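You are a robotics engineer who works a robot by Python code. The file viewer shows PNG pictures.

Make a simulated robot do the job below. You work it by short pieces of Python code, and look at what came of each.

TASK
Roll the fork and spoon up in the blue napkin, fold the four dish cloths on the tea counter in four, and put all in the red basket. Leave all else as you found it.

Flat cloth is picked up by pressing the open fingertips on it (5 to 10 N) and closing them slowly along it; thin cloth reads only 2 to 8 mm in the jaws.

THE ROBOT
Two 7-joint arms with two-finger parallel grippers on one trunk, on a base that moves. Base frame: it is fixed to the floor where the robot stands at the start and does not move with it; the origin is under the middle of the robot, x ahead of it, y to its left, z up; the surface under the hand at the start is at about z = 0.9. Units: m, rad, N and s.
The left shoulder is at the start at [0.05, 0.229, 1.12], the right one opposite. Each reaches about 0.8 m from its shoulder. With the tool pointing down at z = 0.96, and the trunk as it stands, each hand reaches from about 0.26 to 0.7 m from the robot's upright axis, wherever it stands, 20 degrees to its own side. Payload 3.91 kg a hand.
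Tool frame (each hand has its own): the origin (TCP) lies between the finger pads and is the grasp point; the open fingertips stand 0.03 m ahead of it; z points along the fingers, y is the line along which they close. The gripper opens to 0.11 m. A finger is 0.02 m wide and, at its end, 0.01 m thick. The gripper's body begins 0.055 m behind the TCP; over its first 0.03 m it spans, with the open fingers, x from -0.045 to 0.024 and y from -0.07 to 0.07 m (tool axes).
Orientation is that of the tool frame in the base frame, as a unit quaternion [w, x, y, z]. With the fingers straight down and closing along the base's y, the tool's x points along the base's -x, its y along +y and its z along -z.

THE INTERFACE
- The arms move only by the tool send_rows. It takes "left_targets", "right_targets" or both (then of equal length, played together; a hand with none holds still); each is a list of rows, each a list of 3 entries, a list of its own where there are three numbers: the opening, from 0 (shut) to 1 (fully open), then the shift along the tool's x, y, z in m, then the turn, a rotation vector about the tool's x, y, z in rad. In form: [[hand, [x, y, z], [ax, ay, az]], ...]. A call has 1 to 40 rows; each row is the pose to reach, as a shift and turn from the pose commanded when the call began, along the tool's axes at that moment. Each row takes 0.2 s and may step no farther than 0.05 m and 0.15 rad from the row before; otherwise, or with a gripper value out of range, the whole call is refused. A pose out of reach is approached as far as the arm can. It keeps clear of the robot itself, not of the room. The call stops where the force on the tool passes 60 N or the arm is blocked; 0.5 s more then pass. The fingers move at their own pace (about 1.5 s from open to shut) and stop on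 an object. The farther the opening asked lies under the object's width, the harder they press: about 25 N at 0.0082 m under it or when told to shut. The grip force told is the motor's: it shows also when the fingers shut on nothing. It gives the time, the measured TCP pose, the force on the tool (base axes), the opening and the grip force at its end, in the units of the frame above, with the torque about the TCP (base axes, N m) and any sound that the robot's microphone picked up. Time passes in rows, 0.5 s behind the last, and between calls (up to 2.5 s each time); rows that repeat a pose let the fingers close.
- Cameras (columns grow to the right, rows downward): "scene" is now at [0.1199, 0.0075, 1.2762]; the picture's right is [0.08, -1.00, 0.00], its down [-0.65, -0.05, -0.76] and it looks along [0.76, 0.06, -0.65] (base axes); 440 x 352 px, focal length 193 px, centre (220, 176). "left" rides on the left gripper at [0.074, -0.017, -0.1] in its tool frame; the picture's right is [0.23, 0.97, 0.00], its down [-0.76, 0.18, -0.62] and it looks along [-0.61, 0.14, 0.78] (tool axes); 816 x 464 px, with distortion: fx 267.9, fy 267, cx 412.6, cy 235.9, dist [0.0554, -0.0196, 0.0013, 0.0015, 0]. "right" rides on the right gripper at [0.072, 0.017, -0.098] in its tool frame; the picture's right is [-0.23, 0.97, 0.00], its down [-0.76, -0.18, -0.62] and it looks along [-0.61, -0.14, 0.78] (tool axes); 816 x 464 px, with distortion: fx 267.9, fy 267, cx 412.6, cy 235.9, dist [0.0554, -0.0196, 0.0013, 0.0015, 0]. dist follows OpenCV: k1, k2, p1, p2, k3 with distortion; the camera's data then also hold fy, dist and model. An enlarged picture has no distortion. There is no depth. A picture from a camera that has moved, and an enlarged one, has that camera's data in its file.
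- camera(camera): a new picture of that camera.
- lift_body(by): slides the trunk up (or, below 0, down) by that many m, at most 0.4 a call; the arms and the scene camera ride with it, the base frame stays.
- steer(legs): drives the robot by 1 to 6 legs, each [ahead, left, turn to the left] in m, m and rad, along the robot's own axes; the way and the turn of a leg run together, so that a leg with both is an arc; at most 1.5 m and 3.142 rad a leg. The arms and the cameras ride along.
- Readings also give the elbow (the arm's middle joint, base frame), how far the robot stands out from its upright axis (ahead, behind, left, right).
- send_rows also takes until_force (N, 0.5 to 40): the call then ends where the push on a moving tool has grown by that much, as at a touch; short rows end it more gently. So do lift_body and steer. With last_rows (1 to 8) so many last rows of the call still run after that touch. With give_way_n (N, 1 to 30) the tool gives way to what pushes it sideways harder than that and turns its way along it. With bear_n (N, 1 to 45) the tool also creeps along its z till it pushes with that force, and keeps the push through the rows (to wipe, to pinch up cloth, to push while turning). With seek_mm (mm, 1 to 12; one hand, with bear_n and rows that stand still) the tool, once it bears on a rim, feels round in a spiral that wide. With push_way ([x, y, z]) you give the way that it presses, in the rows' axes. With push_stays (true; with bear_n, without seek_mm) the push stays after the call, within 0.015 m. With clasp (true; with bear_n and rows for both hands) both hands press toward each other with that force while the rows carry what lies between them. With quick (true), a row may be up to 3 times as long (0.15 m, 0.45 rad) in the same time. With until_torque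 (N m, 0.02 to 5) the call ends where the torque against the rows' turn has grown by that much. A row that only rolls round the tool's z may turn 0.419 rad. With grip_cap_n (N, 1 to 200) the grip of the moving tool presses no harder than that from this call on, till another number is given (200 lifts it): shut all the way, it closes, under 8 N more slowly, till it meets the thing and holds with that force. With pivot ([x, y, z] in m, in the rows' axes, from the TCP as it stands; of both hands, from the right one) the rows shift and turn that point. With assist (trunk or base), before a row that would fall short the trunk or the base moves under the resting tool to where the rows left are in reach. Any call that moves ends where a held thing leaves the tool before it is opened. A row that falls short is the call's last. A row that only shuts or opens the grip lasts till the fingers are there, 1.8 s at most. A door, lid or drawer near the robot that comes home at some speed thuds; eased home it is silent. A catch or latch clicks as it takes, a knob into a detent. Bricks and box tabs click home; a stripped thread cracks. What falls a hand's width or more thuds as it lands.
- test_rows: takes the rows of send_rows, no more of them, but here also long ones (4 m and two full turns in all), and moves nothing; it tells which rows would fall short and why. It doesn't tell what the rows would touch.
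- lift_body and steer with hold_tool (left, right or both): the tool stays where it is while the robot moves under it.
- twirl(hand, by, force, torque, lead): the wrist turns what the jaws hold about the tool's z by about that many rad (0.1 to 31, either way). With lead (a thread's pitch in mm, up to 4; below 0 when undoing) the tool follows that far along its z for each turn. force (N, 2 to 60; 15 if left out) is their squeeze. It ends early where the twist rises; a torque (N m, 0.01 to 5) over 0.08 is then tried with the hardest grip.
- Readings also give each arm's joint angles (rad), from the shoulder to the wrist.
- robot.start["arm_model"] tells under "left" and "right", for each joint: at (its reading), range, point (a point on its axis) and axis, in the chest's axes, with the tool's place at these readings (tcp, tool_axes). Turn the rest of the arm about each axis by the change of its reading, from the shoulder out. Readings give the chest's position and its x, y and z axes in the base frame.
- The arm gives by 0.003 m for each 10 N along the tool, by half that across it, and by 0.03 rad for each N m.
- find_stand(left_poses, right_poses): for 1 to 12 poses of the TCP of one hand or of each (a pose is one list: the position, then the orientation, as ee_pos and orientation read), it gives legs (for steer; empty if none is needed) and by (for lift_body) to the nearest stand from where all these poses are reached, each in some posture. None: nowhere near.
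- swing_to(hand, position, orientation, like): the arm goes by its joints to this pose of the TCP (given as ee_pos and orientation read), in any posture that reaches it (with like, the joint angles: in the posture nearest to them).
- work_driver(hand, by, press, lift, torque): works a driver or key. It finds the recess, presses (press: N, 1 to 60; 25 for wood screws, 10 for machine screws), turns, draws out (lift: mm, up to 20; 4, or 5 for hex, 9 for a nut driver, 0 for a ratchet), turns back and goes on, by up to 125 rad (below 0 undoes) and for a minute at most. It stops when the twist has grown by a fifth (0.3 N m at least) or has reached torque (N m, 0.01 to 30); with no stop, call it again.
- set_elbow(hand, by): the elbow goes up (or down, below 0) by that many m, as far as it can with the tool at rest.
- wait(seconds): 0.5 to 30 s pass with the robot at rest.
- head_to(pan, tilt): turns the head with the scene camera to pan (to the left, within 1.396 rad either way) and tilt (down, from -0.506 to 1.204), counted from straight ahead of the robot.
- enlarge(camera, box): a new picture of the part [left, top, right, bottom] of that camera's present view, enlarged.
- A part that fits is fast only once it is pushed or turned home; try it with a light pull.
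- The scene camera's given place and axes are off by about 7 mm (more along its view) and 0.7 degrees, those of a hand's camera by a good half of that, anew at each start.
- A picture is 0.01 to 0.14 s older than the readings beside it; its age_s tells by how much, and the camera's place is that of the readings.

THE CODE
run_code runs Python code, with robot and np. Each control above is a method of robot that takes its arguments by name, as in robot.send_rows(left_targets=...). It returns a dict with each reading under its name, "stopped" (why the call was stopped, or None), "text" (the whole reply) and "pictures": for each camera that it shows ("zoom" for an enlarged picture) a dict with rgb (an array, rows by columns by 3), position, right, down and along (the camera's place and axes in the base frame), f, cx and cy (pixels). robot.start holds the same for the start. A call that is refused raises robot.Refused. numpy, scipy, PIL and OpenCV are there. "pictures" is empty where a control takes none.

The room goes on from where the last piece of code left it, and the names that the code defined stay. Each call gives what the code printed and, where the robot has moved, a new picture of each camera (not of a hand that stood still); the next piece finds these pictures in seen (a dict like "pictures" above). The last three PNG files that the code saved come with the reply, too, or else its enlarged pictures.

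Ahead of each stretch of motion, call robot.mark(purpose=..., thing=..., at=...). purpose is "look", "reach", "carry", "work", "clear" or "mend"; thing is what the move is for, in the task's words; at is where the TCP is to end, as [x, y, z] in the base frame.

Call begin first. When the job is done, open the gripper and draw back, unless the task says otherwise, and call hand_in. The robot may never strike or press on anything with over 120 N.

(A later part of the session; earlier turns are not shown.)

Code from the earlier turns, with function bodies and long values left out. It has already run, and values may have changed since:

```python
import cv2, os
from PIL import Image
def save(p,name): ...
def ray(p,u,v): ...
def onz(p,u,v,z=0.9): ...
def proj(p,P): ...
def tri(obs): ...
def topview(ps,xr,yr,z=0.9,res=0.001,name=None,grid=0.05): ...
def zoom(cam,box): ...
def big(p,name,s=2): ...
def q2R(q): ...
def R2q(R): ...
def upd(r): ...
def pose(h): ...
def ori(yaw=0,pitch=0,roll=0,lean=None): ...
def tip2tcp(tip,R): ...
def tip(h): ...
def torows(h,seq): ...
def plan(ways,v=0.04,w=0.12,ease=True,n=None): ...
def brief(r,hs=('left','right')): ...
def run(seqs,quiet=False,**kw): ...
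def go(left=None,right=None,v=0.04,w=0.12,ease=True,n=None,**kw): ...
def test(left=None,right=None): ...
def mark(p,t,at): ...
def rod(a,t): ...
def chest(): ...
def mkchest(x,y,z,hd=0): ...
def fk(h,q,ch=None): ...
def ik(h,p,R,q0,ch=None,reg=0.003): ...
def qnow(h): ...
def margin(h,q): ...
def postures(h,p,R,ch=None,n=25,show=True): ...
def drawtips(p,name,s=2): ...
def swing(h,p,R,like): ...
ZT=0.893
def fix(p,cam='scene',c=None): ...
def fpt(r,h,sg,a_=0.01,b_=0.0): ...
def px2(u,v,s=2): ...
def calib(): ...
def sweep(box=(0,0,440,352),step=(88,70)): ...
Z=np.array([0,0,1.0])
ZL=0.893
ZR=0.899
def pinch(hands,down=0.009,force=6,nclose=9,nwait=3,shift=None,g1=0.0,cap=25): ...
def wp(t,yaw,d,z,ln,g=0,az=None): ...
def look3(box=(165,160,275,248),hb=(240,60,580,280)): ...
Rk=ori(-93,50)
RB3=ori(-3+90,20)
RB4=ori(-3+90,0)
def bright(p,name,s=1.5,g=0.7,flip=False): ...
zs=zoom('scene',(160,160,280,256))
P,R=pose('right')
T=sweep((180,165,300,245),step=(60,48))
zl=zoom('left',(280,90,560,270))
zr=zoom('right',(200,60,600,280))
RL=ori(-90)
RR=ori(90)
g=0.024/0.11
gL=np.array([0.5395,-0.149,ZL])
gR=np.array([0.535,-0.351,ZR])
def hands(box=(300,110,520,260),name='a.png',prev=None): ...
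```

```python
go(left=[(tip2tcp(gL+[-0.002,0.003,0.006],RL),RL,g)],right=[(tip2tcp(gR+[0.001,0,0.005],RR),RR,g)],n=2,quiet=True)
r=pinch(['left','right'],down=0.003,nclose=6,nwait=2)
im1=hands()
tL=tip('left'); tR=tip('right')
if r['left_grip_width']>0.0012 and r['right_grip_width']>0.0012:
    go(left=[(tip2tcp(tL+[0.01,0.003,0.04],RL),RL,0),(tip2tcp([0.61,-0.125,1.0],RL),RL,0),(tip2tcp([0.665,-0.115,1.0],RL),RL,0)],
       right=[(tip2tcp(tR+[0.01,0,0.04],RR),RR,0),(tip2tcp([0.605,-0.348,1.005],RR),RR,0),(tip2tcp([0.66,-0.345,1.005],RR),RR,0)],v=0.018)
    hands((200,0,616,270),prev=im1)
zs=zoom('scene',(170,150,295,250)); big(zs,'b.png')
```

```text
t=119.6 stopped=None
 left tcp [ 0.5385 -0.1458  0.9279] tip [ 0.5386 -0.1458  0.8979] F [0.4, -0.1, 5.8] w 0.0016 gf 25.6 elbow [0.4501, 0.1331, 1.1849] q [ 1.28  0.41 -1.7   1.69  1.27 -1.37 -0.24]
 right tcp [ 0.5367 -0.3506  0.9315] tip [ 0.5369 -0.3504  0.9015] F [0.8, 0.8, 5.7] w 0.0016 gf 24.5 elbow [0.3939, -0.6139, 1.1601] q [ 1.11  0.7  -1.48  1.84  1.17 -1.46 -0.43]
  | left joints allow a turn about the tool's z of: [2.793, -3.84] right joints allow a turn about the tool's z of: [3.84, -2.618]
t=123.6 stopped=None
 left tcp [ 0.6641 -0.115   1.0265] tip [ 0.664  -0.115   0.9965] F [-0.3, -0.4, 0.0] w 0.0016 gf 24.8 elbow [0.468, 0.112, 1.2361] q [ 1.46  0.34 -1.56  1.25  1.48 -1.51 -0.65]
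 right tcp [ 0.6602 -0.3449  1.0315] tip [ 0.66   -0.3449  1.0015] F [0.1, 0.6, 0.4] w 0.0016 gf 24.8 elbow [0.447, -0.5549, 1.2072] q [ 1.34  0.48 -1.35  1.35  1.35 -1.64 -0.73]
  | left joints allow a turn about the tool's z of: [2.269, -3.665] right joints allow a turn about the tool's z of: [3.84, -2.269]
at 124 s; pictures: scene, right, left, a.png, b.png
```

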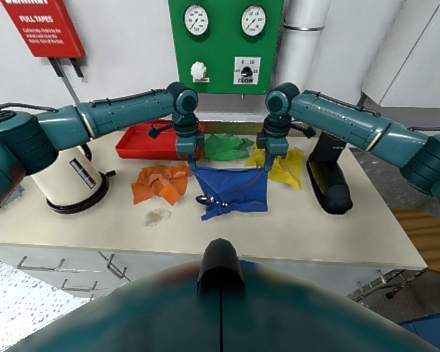

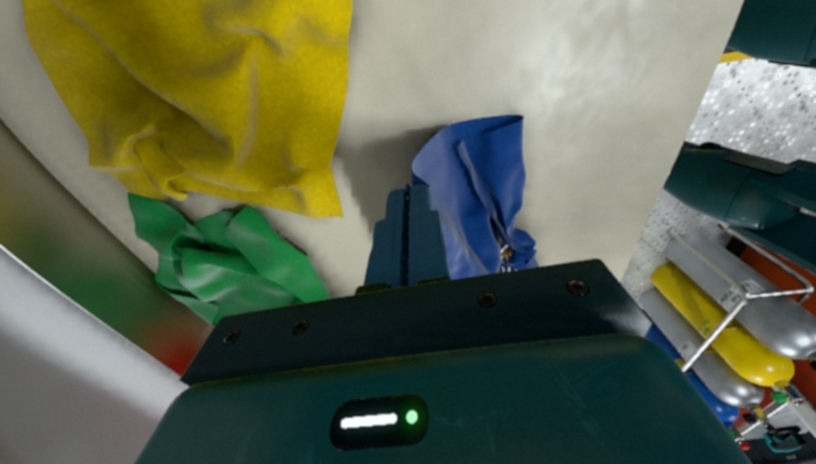

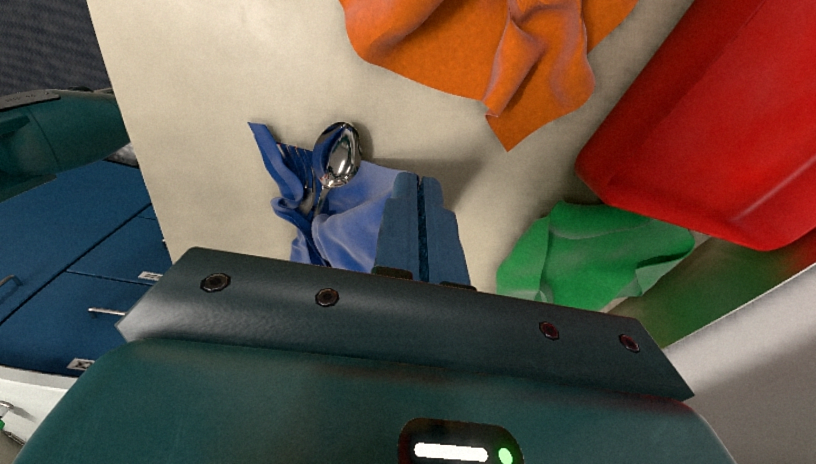

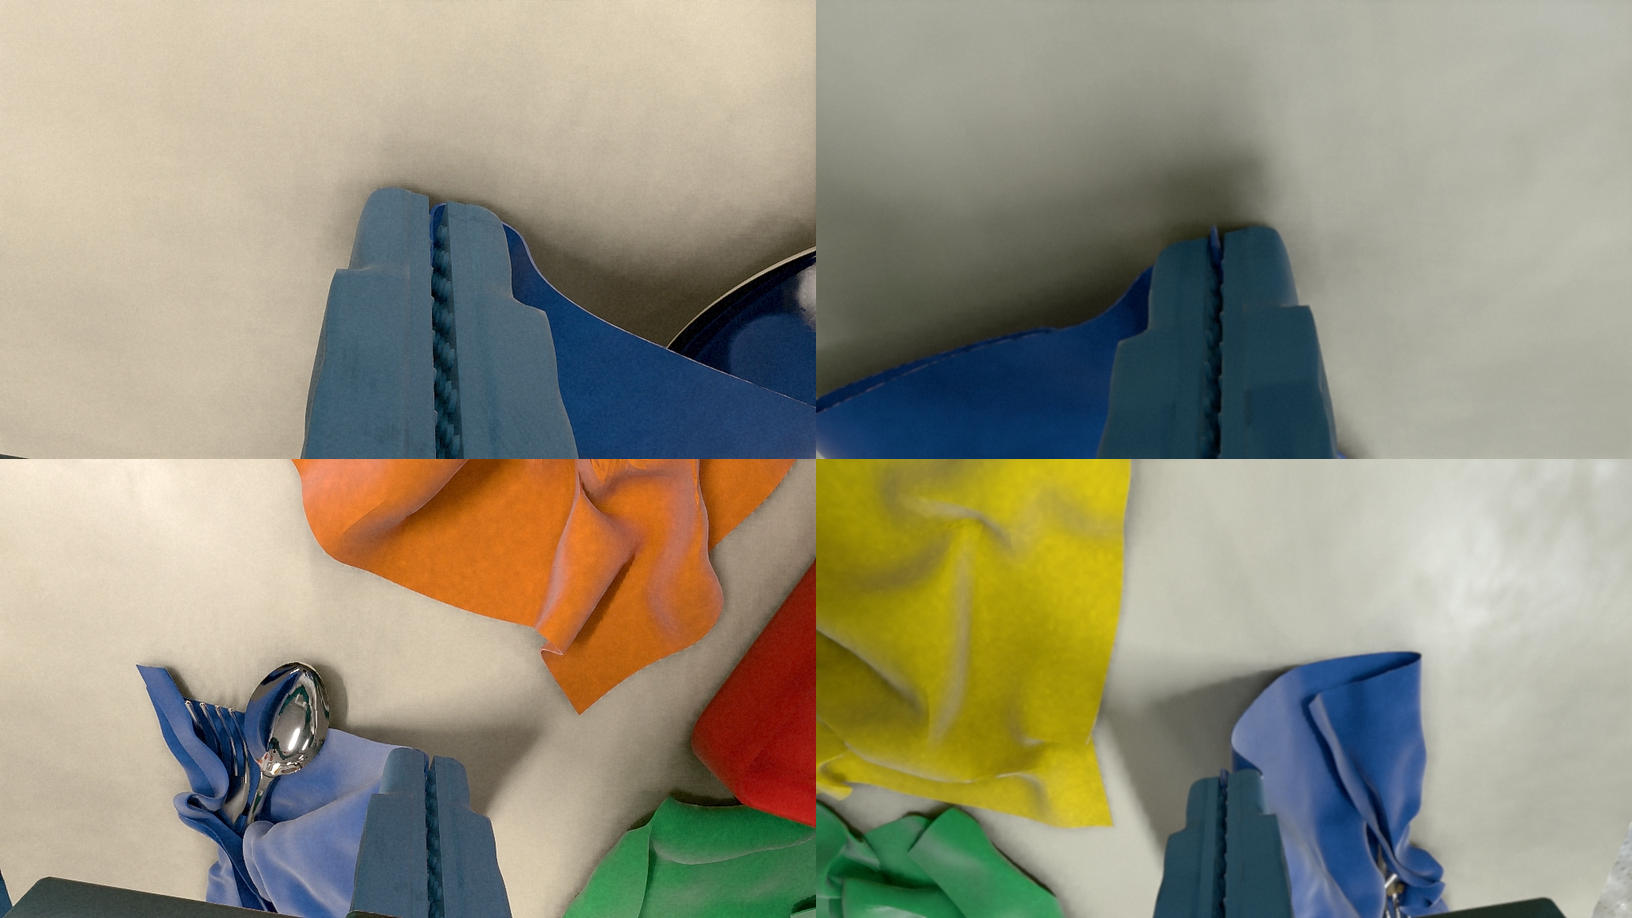

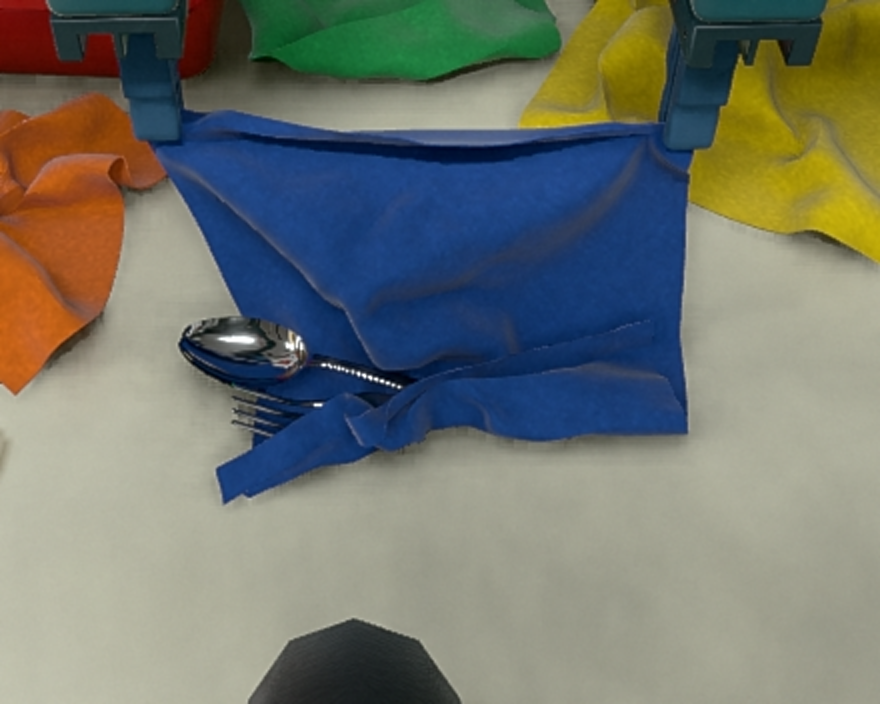

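```python
RL5=ori(-90,8,lean=(0,6)); RR5=ori(90,0,lean=(0,0))
mark('mend','blue napkin',tip2tcp([0.755,-0.346,0.92],RR5))
go(left=[(tip2tcp([0.72,-0.108,0.975],RL5),RL5,0),(tip2tcp([0.757,-0.106,0.918],RL5),RL5,0)],
   right=[(tip2tcp([0.72,-0.346,0.98],RR5),RR5,0),(tip2tcp([0.76,-0.346,0.922],RR5),RR5,0)],v=0.016)
zs=zoom('scene',(170,150,295,250)); big(zs,'b.png')
_=hands((200,0,616,270))
```

```text
t=126.2 stopped=None
 left tcp [ 0.7535 -0.1042  0.9482] tip [ 0.7566 -0.1084  0.9187] F [-0.4, -3.7, -0.1] w 0.0016 gf 24.5 elbow [0.4698, 0.056, 1.1901] q [ 1.31  0.15 -1.48  0.68  1.44 -1.24 -1.07]
 right tcp [ 0.7603 -0.3446  0.9522] tip [ 0.7603 -0.3446  0.9222] F [0.3, 4.1, 0.1] w 0.0016 gf 25.5 elbow [0.4721, -0.4111, 1.1982] q [ 1.33  0.   -1.35  0.3   1.28 -1.4  -1.28]
  | left joints allow a turn about the tool's z of: [1.92, -4.014] right joints allow a turn about the tool's z of: [4.189, -1.745]
at 126 s; pictures: scene, right, left, b.png, a.png
```

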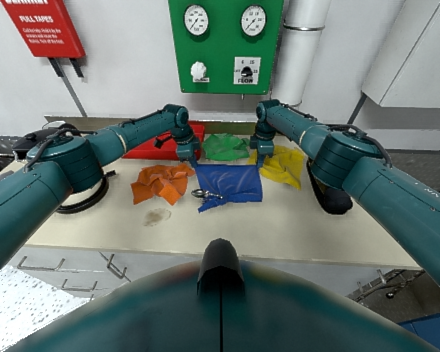

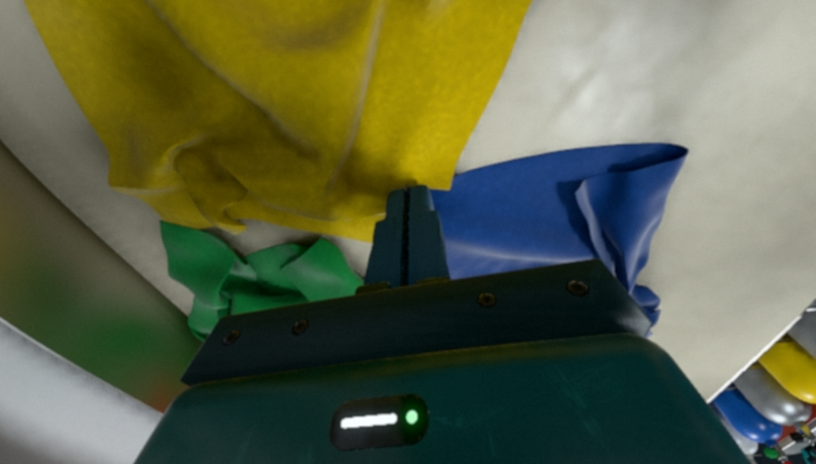

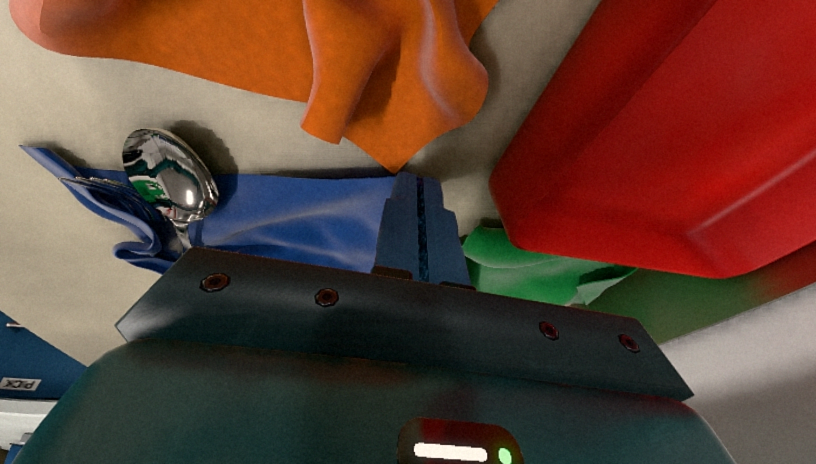

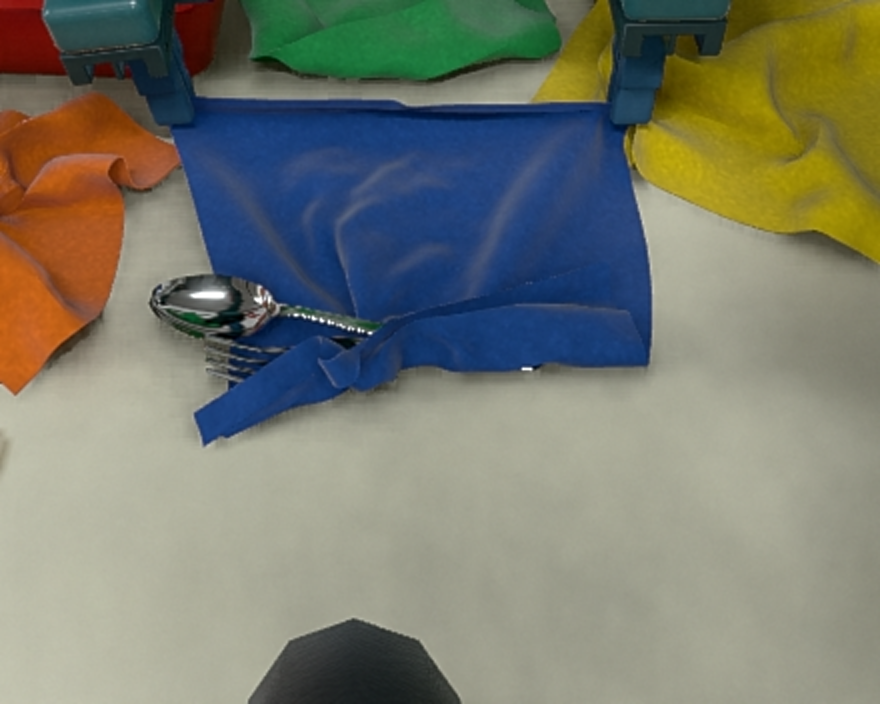

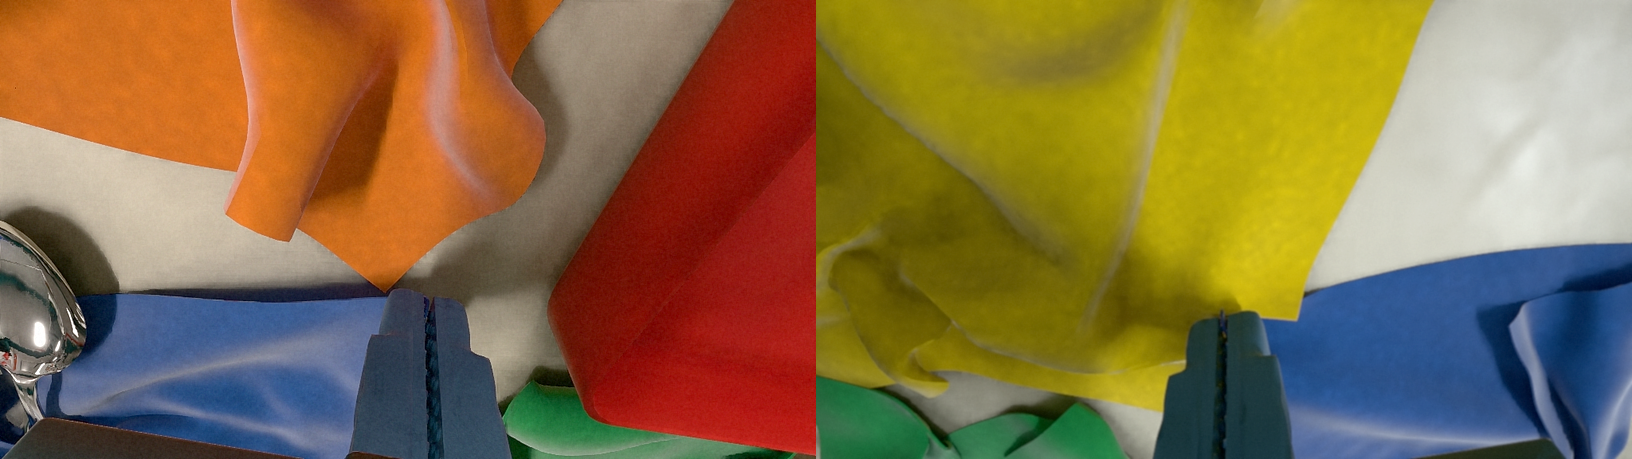

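```python
PL,RL_=pose('left'); PR,RR_=pose('right')
mark('mend','blue napkin',[0.60,-0.39,1.02])
go(left=[(PL+[0.002,-0.002,0],RL_,0.17),(PL+[0.002,0.0,0.035],RL_,0.25),([0.56,-0.04,1.02],ori(-90),0.25)],
   right=[(PR+[0.001,0.002,0],RR_,0.17),(PR+[0,0,0.035],RR_,0.25),([0.62,-0.39,1.02],ori(90),0.25)],v=[0.0015,0.02,0.04])
T=sweep((180,160,280,230),step=(50,40))
topview(T,(0.52,0.80),(-0.42,-0.05),z=ZT+0.005,res=0.0004,name='c.png',grid=0.02)
_=hands((230,60,600,270))
```

```text
t=129.2 stopped=None
 left tcp [ 0.56   -0.0379  1.0196] tip [ 0.5602 -0.0379  0.9896] F [-0.2, -0.1, 0.0] w 0.0258 gf 0.0 elbow [0.411, 0.2229, 1.234] q [ 1.42  0.74 -1.58  1.85  1.43 -1.5  -0.45]
 right tcp [ 0.6192 -0.3921  1.0197] tip [ 0.6192 -0.3922  0.9897] F [0.7, 0.7, 0.1] w 0.0258 gf 0.0 elbow [0.413, -0.6099, 1.202] q [ 1.28  0.69 -1.35  1.6   1.34 -1.61 -0.69]
  | left joints allow a turn about the tool's z of: [2.443, -3.491] right joints allow a turn about the tool's z of: [3.84, -2.269]
at 129 s; pictures: scene, right, left, c.png, a.png
```

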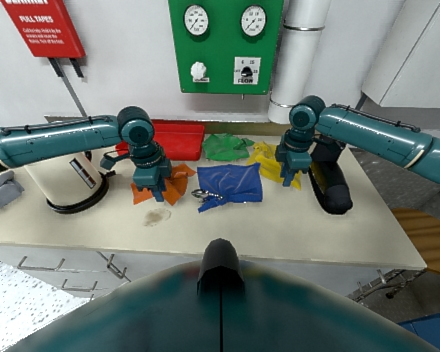

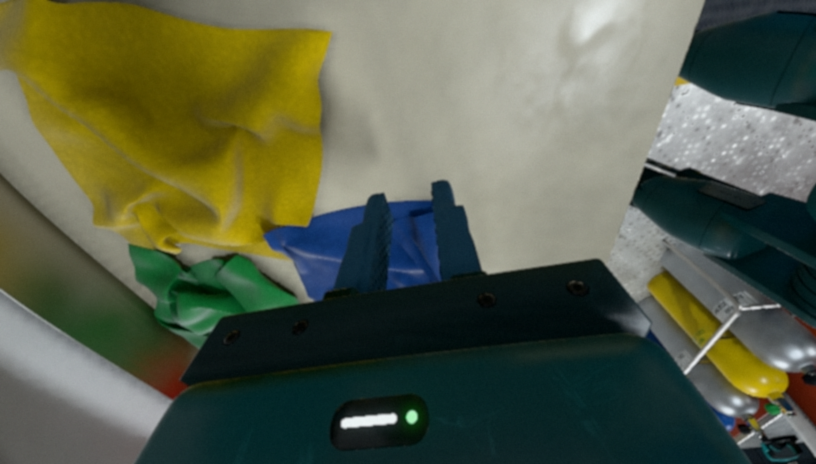

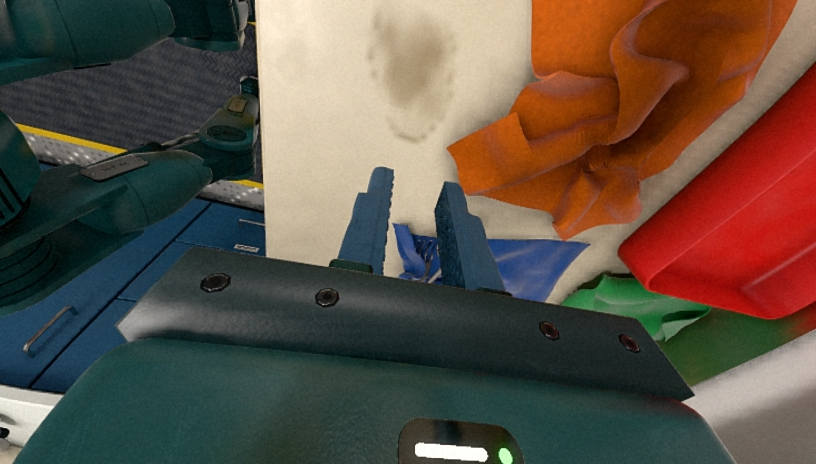

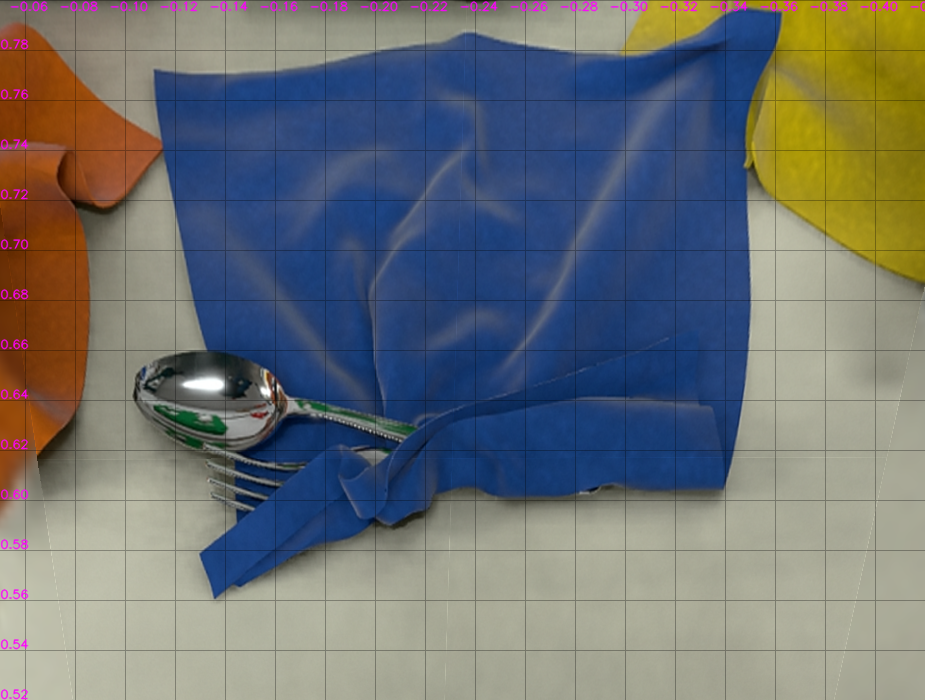

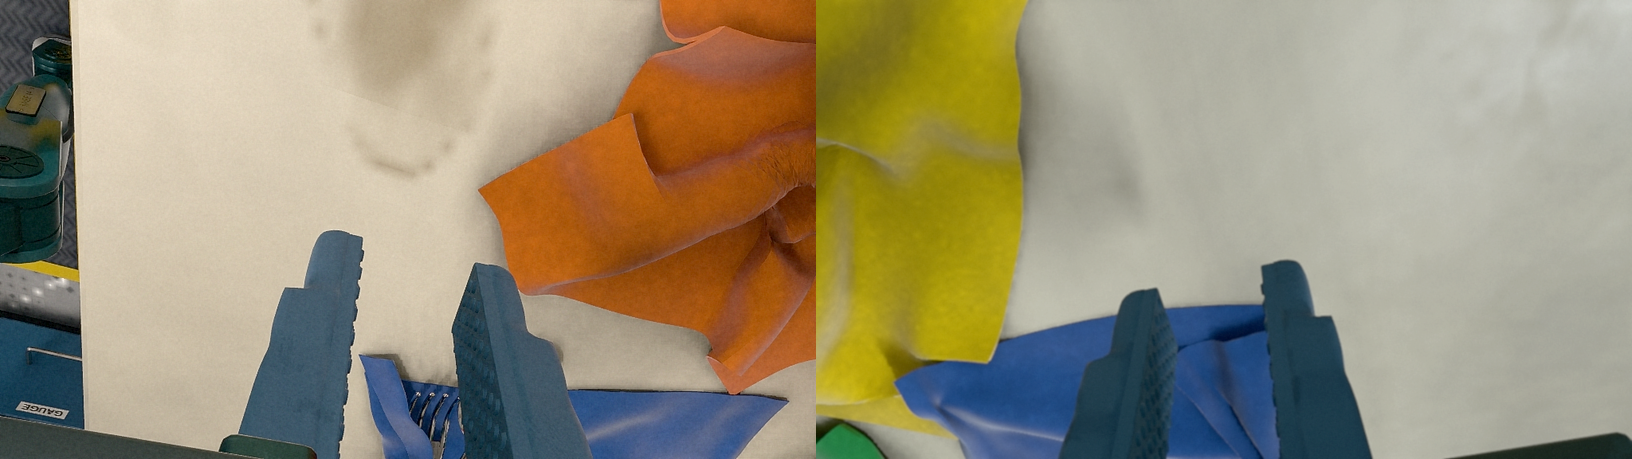

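```python
def fz(cam,box): return fix(zoom(cam,box),cam)
def show(ps,name='a.png',h=600,g=0.75):
    ims=[]
    for p in ps:
        s=h/p['rgb'].shape[0]; im=cv2.resize((255*(p['rgb']/255.0)**g).astype(np.uint8),None,fx=s,fy=s,interpolation=cv2.INTER_CUBIC); ims.append(im[:h])
    Image.fromarray(np.hstack(ims)).save(name)
    offs=np.r_[0,np.cumsum([i.shape[1] for i in ims])]
    def at(u,v):
        i=int(np.searchsorted(offs,u,side='right')-1); s=h/ps[i]['rgb'].shape[0]
        return (ps[i],(u-offs[i]+0.5)/s-0.5,(v+0.5)/s-0.5)
    return at
A=show([fz('scene',(235,178,275,210)),fz('right',(360,180,460,270))],'a.png')
B=show([fz('scene',(190,188,230,220)),fz('left',(370,205,460,285))],'b.png')
```

```text
at 129 s; pictures: a.png, b.png
```

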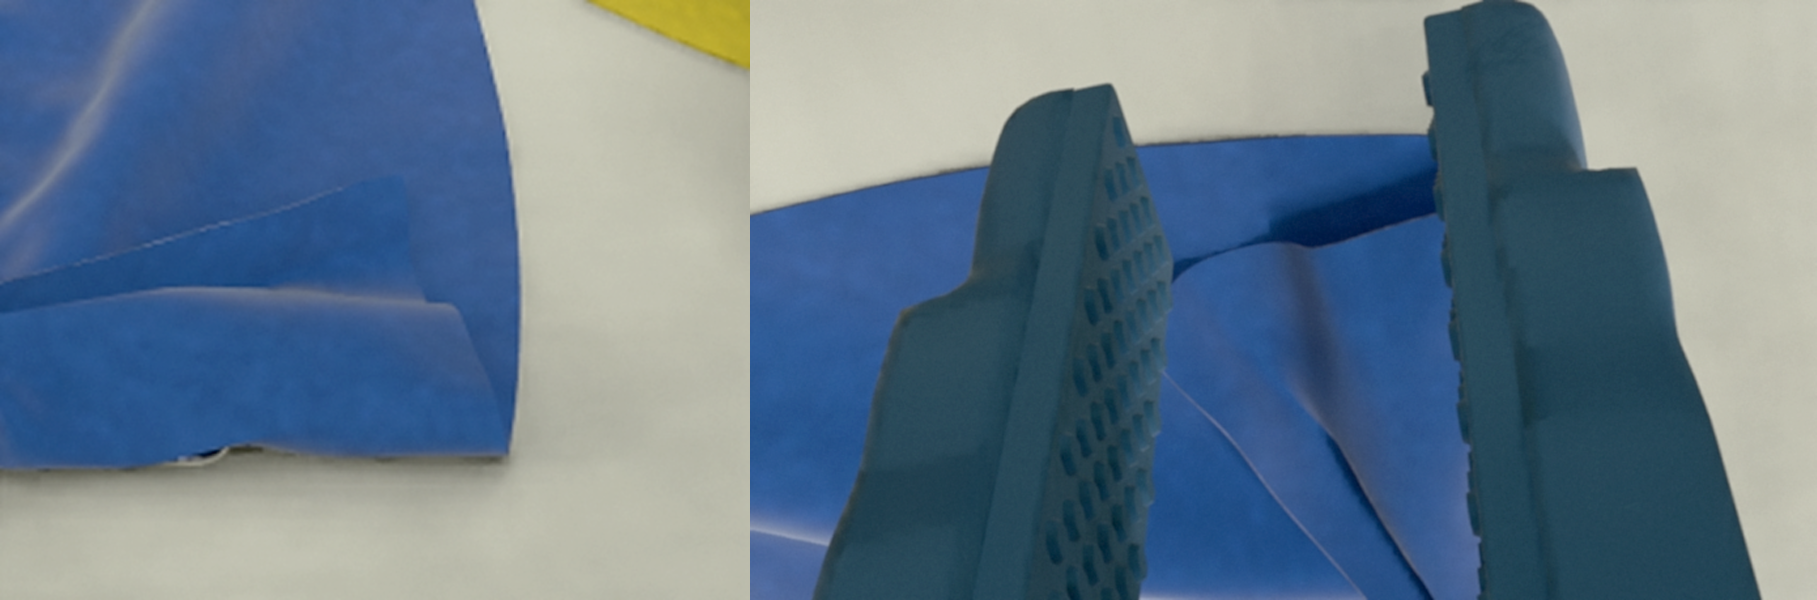

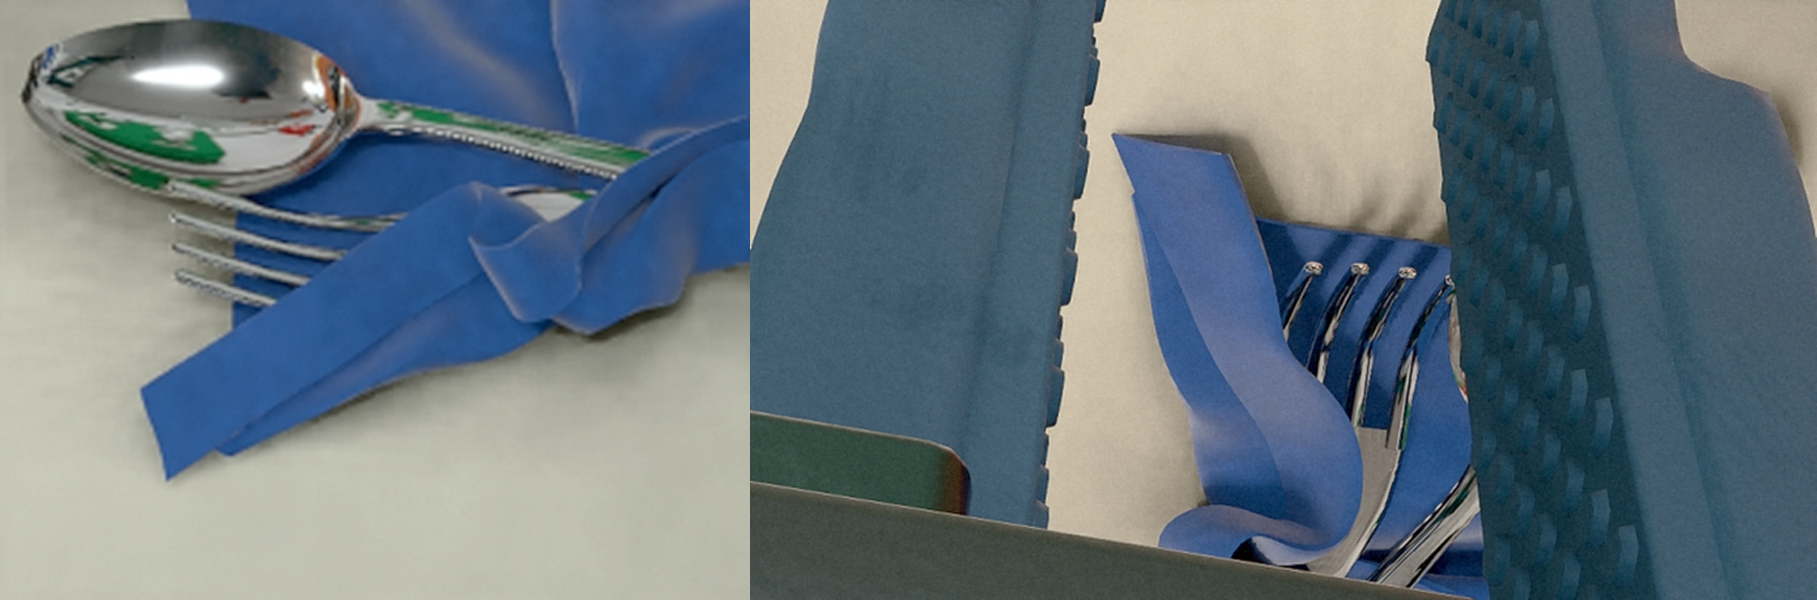

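```python
print('L corner',tri([B(167,481),B(1113,133)]),tri([B(141,390),B(1230,153)]))
print('R corner',tri([A(405,177),A(1172,266)]),tri([A(459,308),A(1310,247)]))
```

```text
L corner (array([ 0.56064723, -0.13443695,  0.89456789]), [np.float64(0.0019217090780559686), np.float64(0.001921709078055916)]) (array([ 0.57597914, -0.12973846,  0.89975913]), [np.float64(0.0011384600906371484), np.float64(0.0011384600906369552)])
R corner (array([ 0.65461618, -0.32859096,  0.9080133 ]), [np.float64(0.003926663320893866), np.float64(0.00392666332089385)]) (array([ 0.6302397 , -0.33201061,  0.9084764 ]), [np.float64(0.0016459962257900967), np.float64(0.0016459962257898558)])
at 129 s; pictures: none, as the robot has not moved
```

```python
g=0.024/0.11
gL=np.array([0.561,-0.133,ZL]); gR=np.array([0.648,-0.319,ZR])
mark('mend','blue napkin',tip2tcp(gR,RR))
go(left=[(tip2tcp(gL+[0,0.01,0.05],RL),RL,g),(tip2tcp(gL+0.006*Z,RL),RL,g)],right=[(tip2tcp(gR+[0,-0.005,0.05],RR),RR,g),(tip2tcp(gR+0.005*Z,RR),RR,g+0.02)],v=[0.03,0.018])
im0=hands()
PR,_=pose('right')
run({'right':[(PR,RR,(g+0.02)*(1-k/4)) for k in (1,2,3,4)]},grip_cap_n=25)
r=pinch(['left'],down=0.003,nclose=5,nwait=2)
im1=hands(prev=im0)
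```

```text
t=131.0 stopped=None
 left tcp [ 0.5612 -0.1335  0.9292] tip [ 0.561  -0.1334  0.8992] F [0.0, 0.0, 0.2] w 0.0258 gf 0.0 elbow [0.449, 0.137, 1.1838] q [ 1.28  0.42 -1.67  1.62  1.3  -1.37 -0.33]
 right tcp [ 0.6484 -0.3182  0.9348] tip [ 0.6482 -0.3181  0.9048] F [0.6, 0.1, 1.2] w 0.0258 gf 0.1 elbow [0.4429, -0.534, 1.1641] q [ 1.19  0.41 -1.43  1.28  1.25 -1.46 -0.7 ]
  | left joints allow a turn about the tool's z of: [2.618, -3.84] right joints allow a turn about the tool's z of: [4.538, -2.269]
t=137.1 stopped=None
 right tcp [ 0.648  -0.3186  0.9342] tip [ 0.648  -0.3185  0.9042] F [0.5, 0.3, 0.5] w 0.0016 gf 24.9 elbow [0.4431, -0.5351, 1.164] q [ 1.19  0.41 -1.43  1.29  1.24 -1.46 -0.7 ]
  | right joints allow a turn about the tool's z of: [4.538, -2.269]
t=144.7 stopped=None
 left tcp [ 0.5619 -0.1334  0.9274] tip [ 0.562  -0.1334  0.8974] F [0.9, -0.2, 6.0] w 0.0009 gf 1.4 elbow [0.448, 0.138, 1.183] q [ 1.27  0.42 -1.67  1.62  1.28 -1.37 -0.33]
  | left joints allow a turn about the tool's z of: [2.618, -3.84]
at 145 s; pictures: scene, right, left, a.png
```

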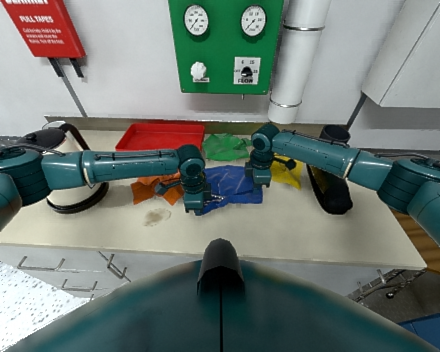

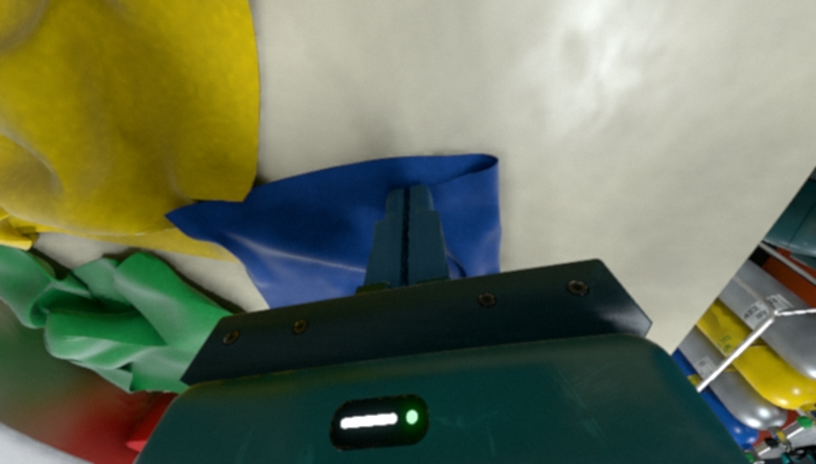

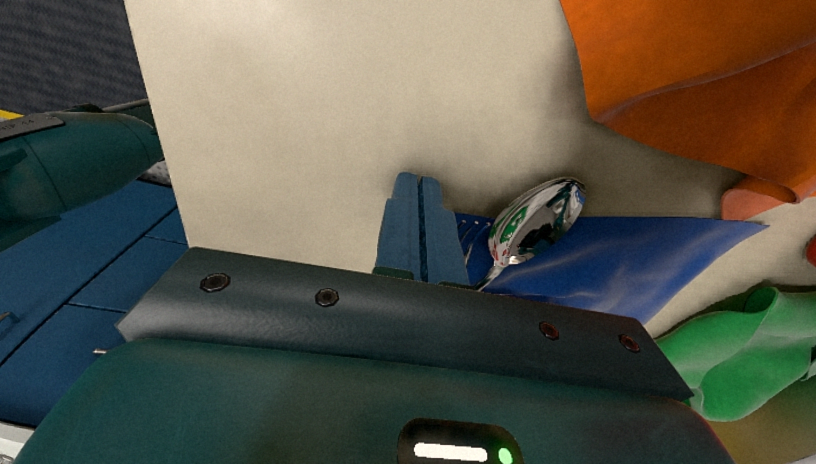

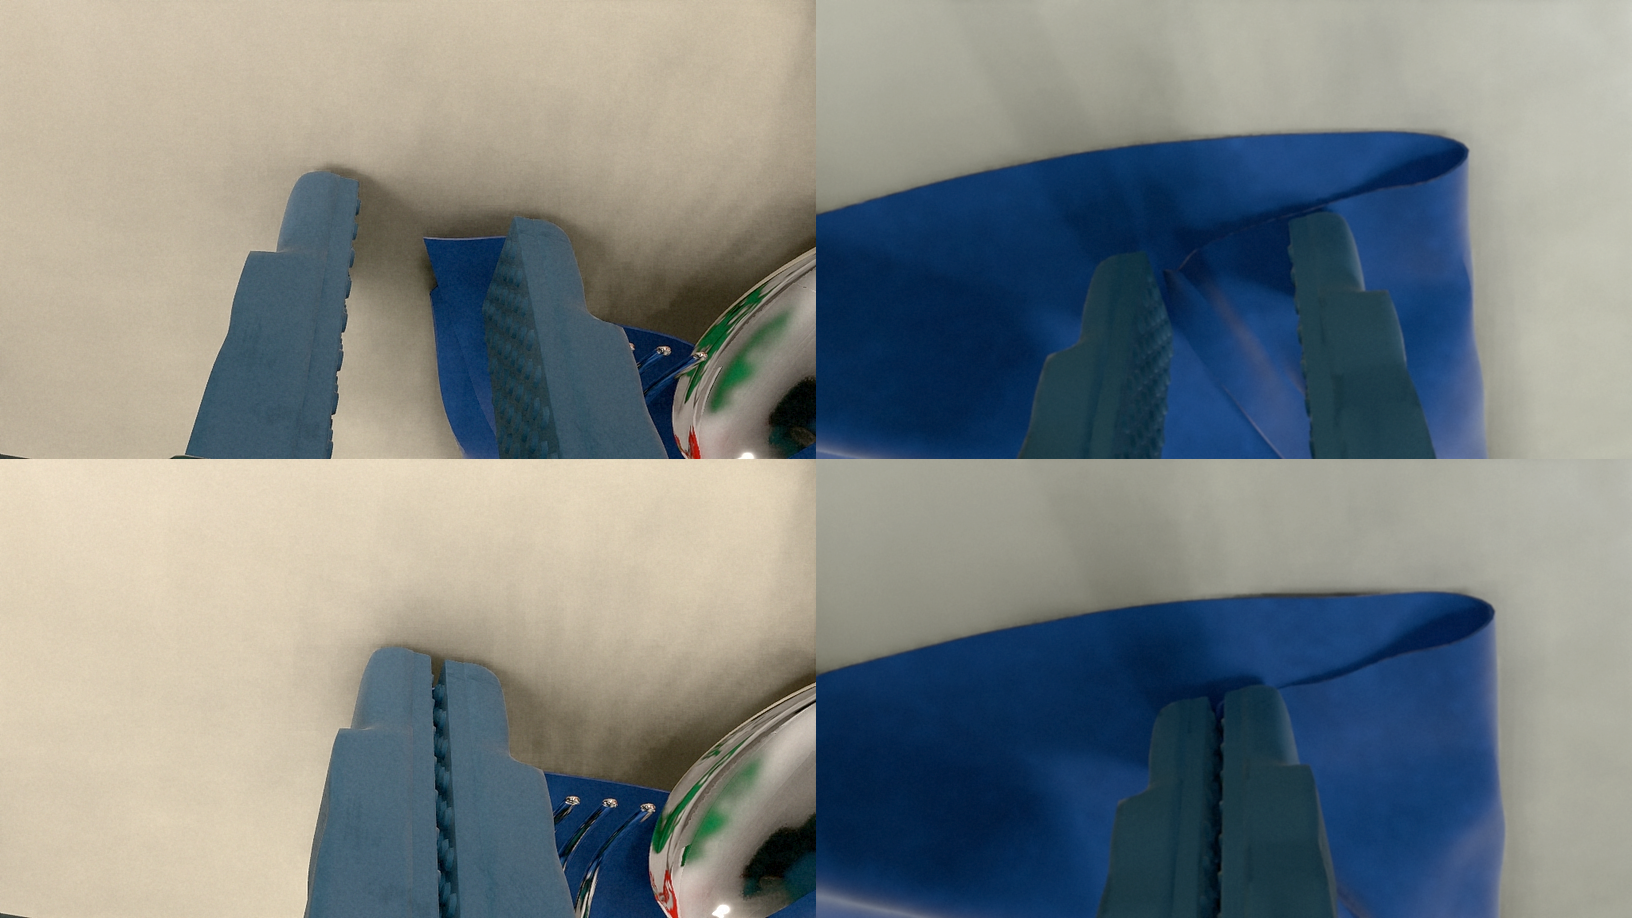

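```python
tL=tip('left'); tR=tip('right')
go(left=[(tip2tcp(tL+[-0.004,0.003,0.012],RL),RL,0),(tip2tcp(tL+[-0.02,0.012,0.03],RL),RL,0)],
   right=[(tip2tcp(tR+[-0.012,-0.002,0.03],RR),RR,0),(tip2tcp(tR+[-0.06,-0.006,0.055],RR),RR,0)],v=0.016)
im1=hands((250,80,570,280))
zs=zoom('scene',(170,150,295,250)); big(zs,'b.png')
```

```text
t=146.6 stopped=None
 left tcp [ 0.5416 -0.1211  0.9545] tip [ 0.5413 -0.1211  0.9245] F [-0.1, -0.1, 0.1] w 0.0003 gf 0.0 elbow [0.443, 0.1579, 1.195] q [ 1.31  0.49 -1.65  1.75  1.31 -1.42 -0.28]
 right tcp [ 0.5886 -0.3246  0.9892] tip [ 0.5886 -0.3247  0.9592] F [0.3, 0.5, 0.1] w 0.0016 gf 24.9 elbow [0.4289, -0.578, 1.1841] q [ 1.24  0.56 -1.41  1.66  1.29 -1.58 -0.5 ]
  | left joints allow a turn about the tool's z of: [2.618, -3.665] right joints allow a turn about the tool's z of: [3.665, -2.443]
at 147 s; pictures: scene, right, left, a.png, b.png
```

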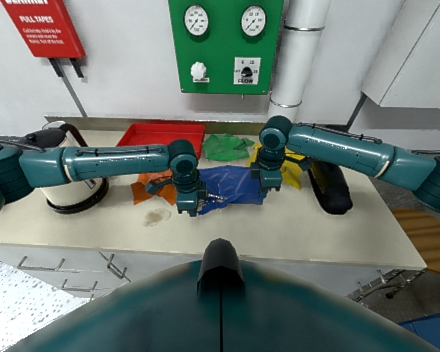

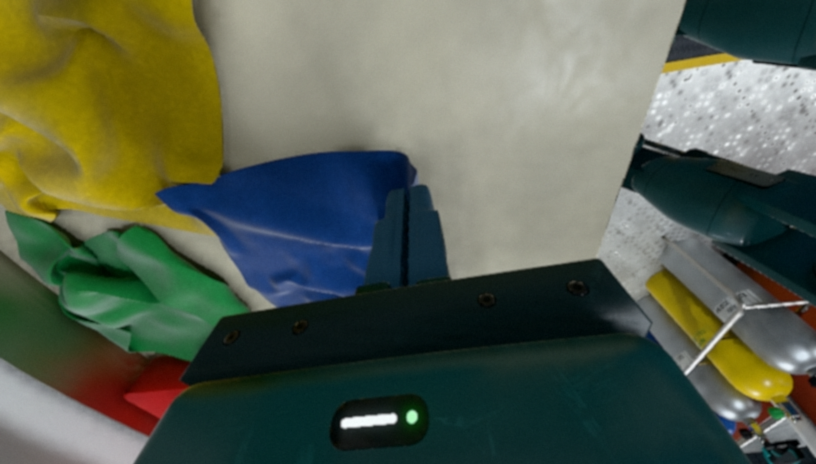

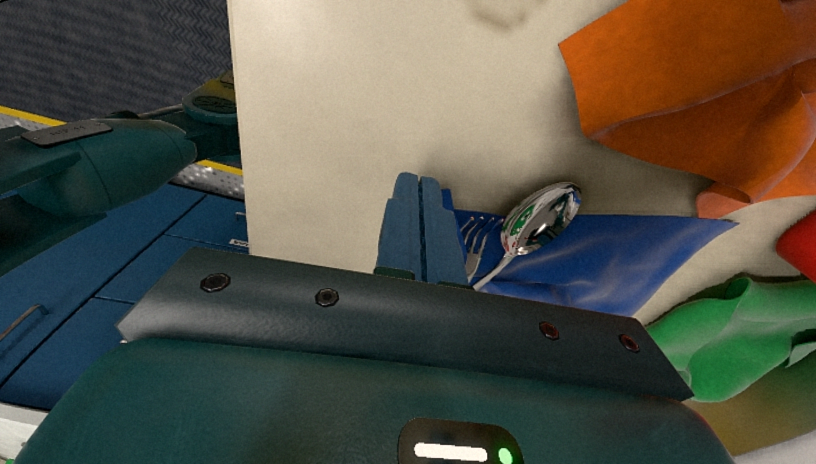

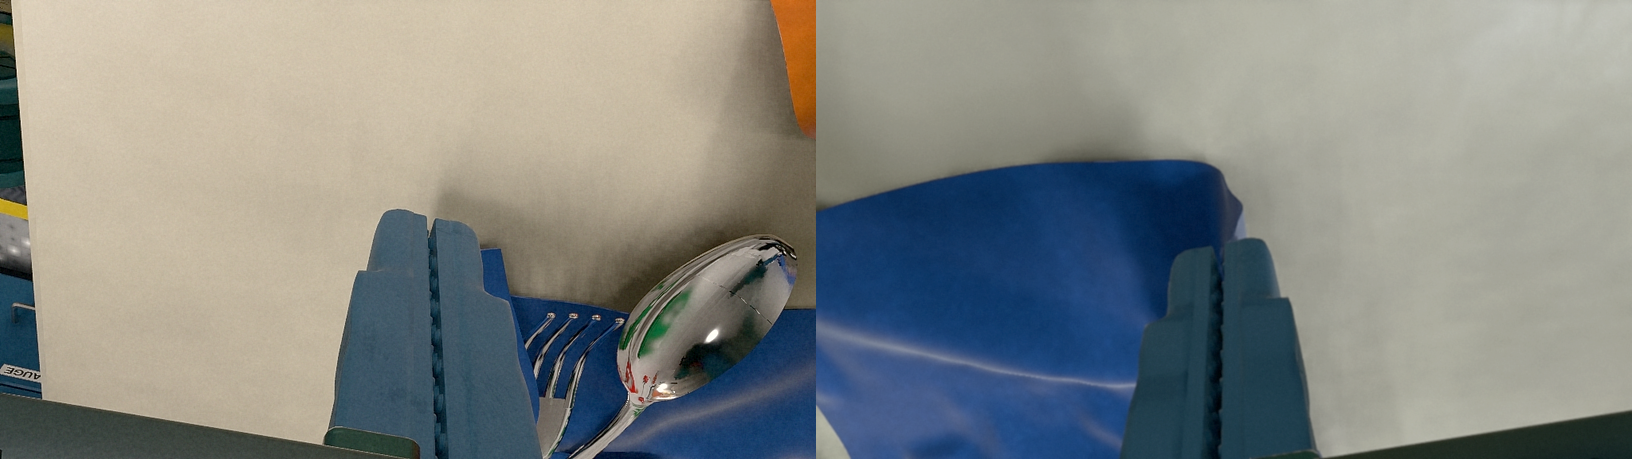

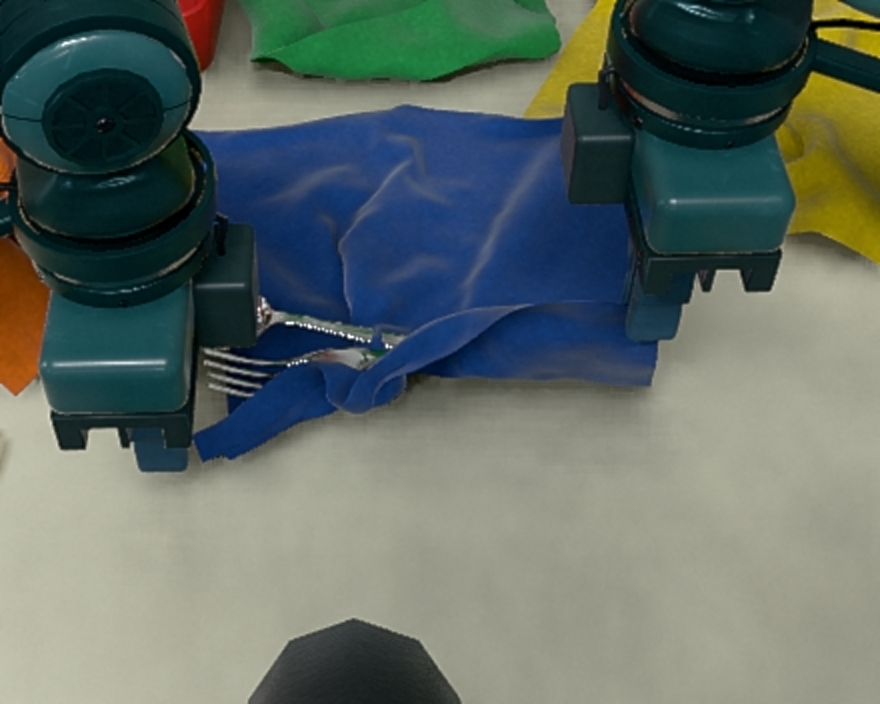

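```python
zsf=fix(zs); print(onz(zsf,*px2(203,461),ZT+0.003),onz(zsf,*px2(194,436),ZT+0.007),onz(zsf,*px2(210,385),ZT+0.018))
g=0.03/0.11
gL=np.array([0.558,-0.140,ZL])
mark('mend','blue napkin',tip2tcp(gL,RL))
go(left=[(tip2tcp(gL+[-0.006,0.006,0.028],RL),RL,g),(tip2tcp(gL+0.007*Z,RL),RL,g)],v=0.01)
im0=hands()
r=pinch(['left'],down=0.003,nclose=6,nwait=2,force=7)
im1=hands(prev=im0)
z1=zoom('scene',(210,190,250,222)); big(z1,'b.png')
```

```text
[ 0.55550109 -0.13540276  0.896     ] [ 0.56582935 -0.13092551  0.9       ] [ 0.58553562 -0.13742     0.911     ]
t=148.7 stopped=None
 left tcp [ 0.558  -0.1399  0.93  ] tip [ 0.5579 -0.1399  0.9   ] F [-0.4, 0.0, 0.1] w 0.0298 gf 0.2 elbow [0.4489, 0.1331, 1.1819] q [ 1.27  0.41 -1.66  1.62  1.28 -1.38 -0.32]
  | left joints allow a turn about the tool's z of: [2.618, -3.84]
t=157.0 stopped=None
 left tcp [ 0.5591 -0.1404  0.9274] tip [ 0.5591 -0.1403  0.8974] F [0.3, -0.3, 8.0] w 0.0061 gf 3.6 elbow [0.4489, 0.131, 1.1791] q [ 1.26  0.4  -1.66  1.61  1.27 -1.38 -0.32]
  | left joints allow a turn about the tool's z of: [2.618, -3.84]
at 157 s; pictures: scene, left, a.png, b.png
```

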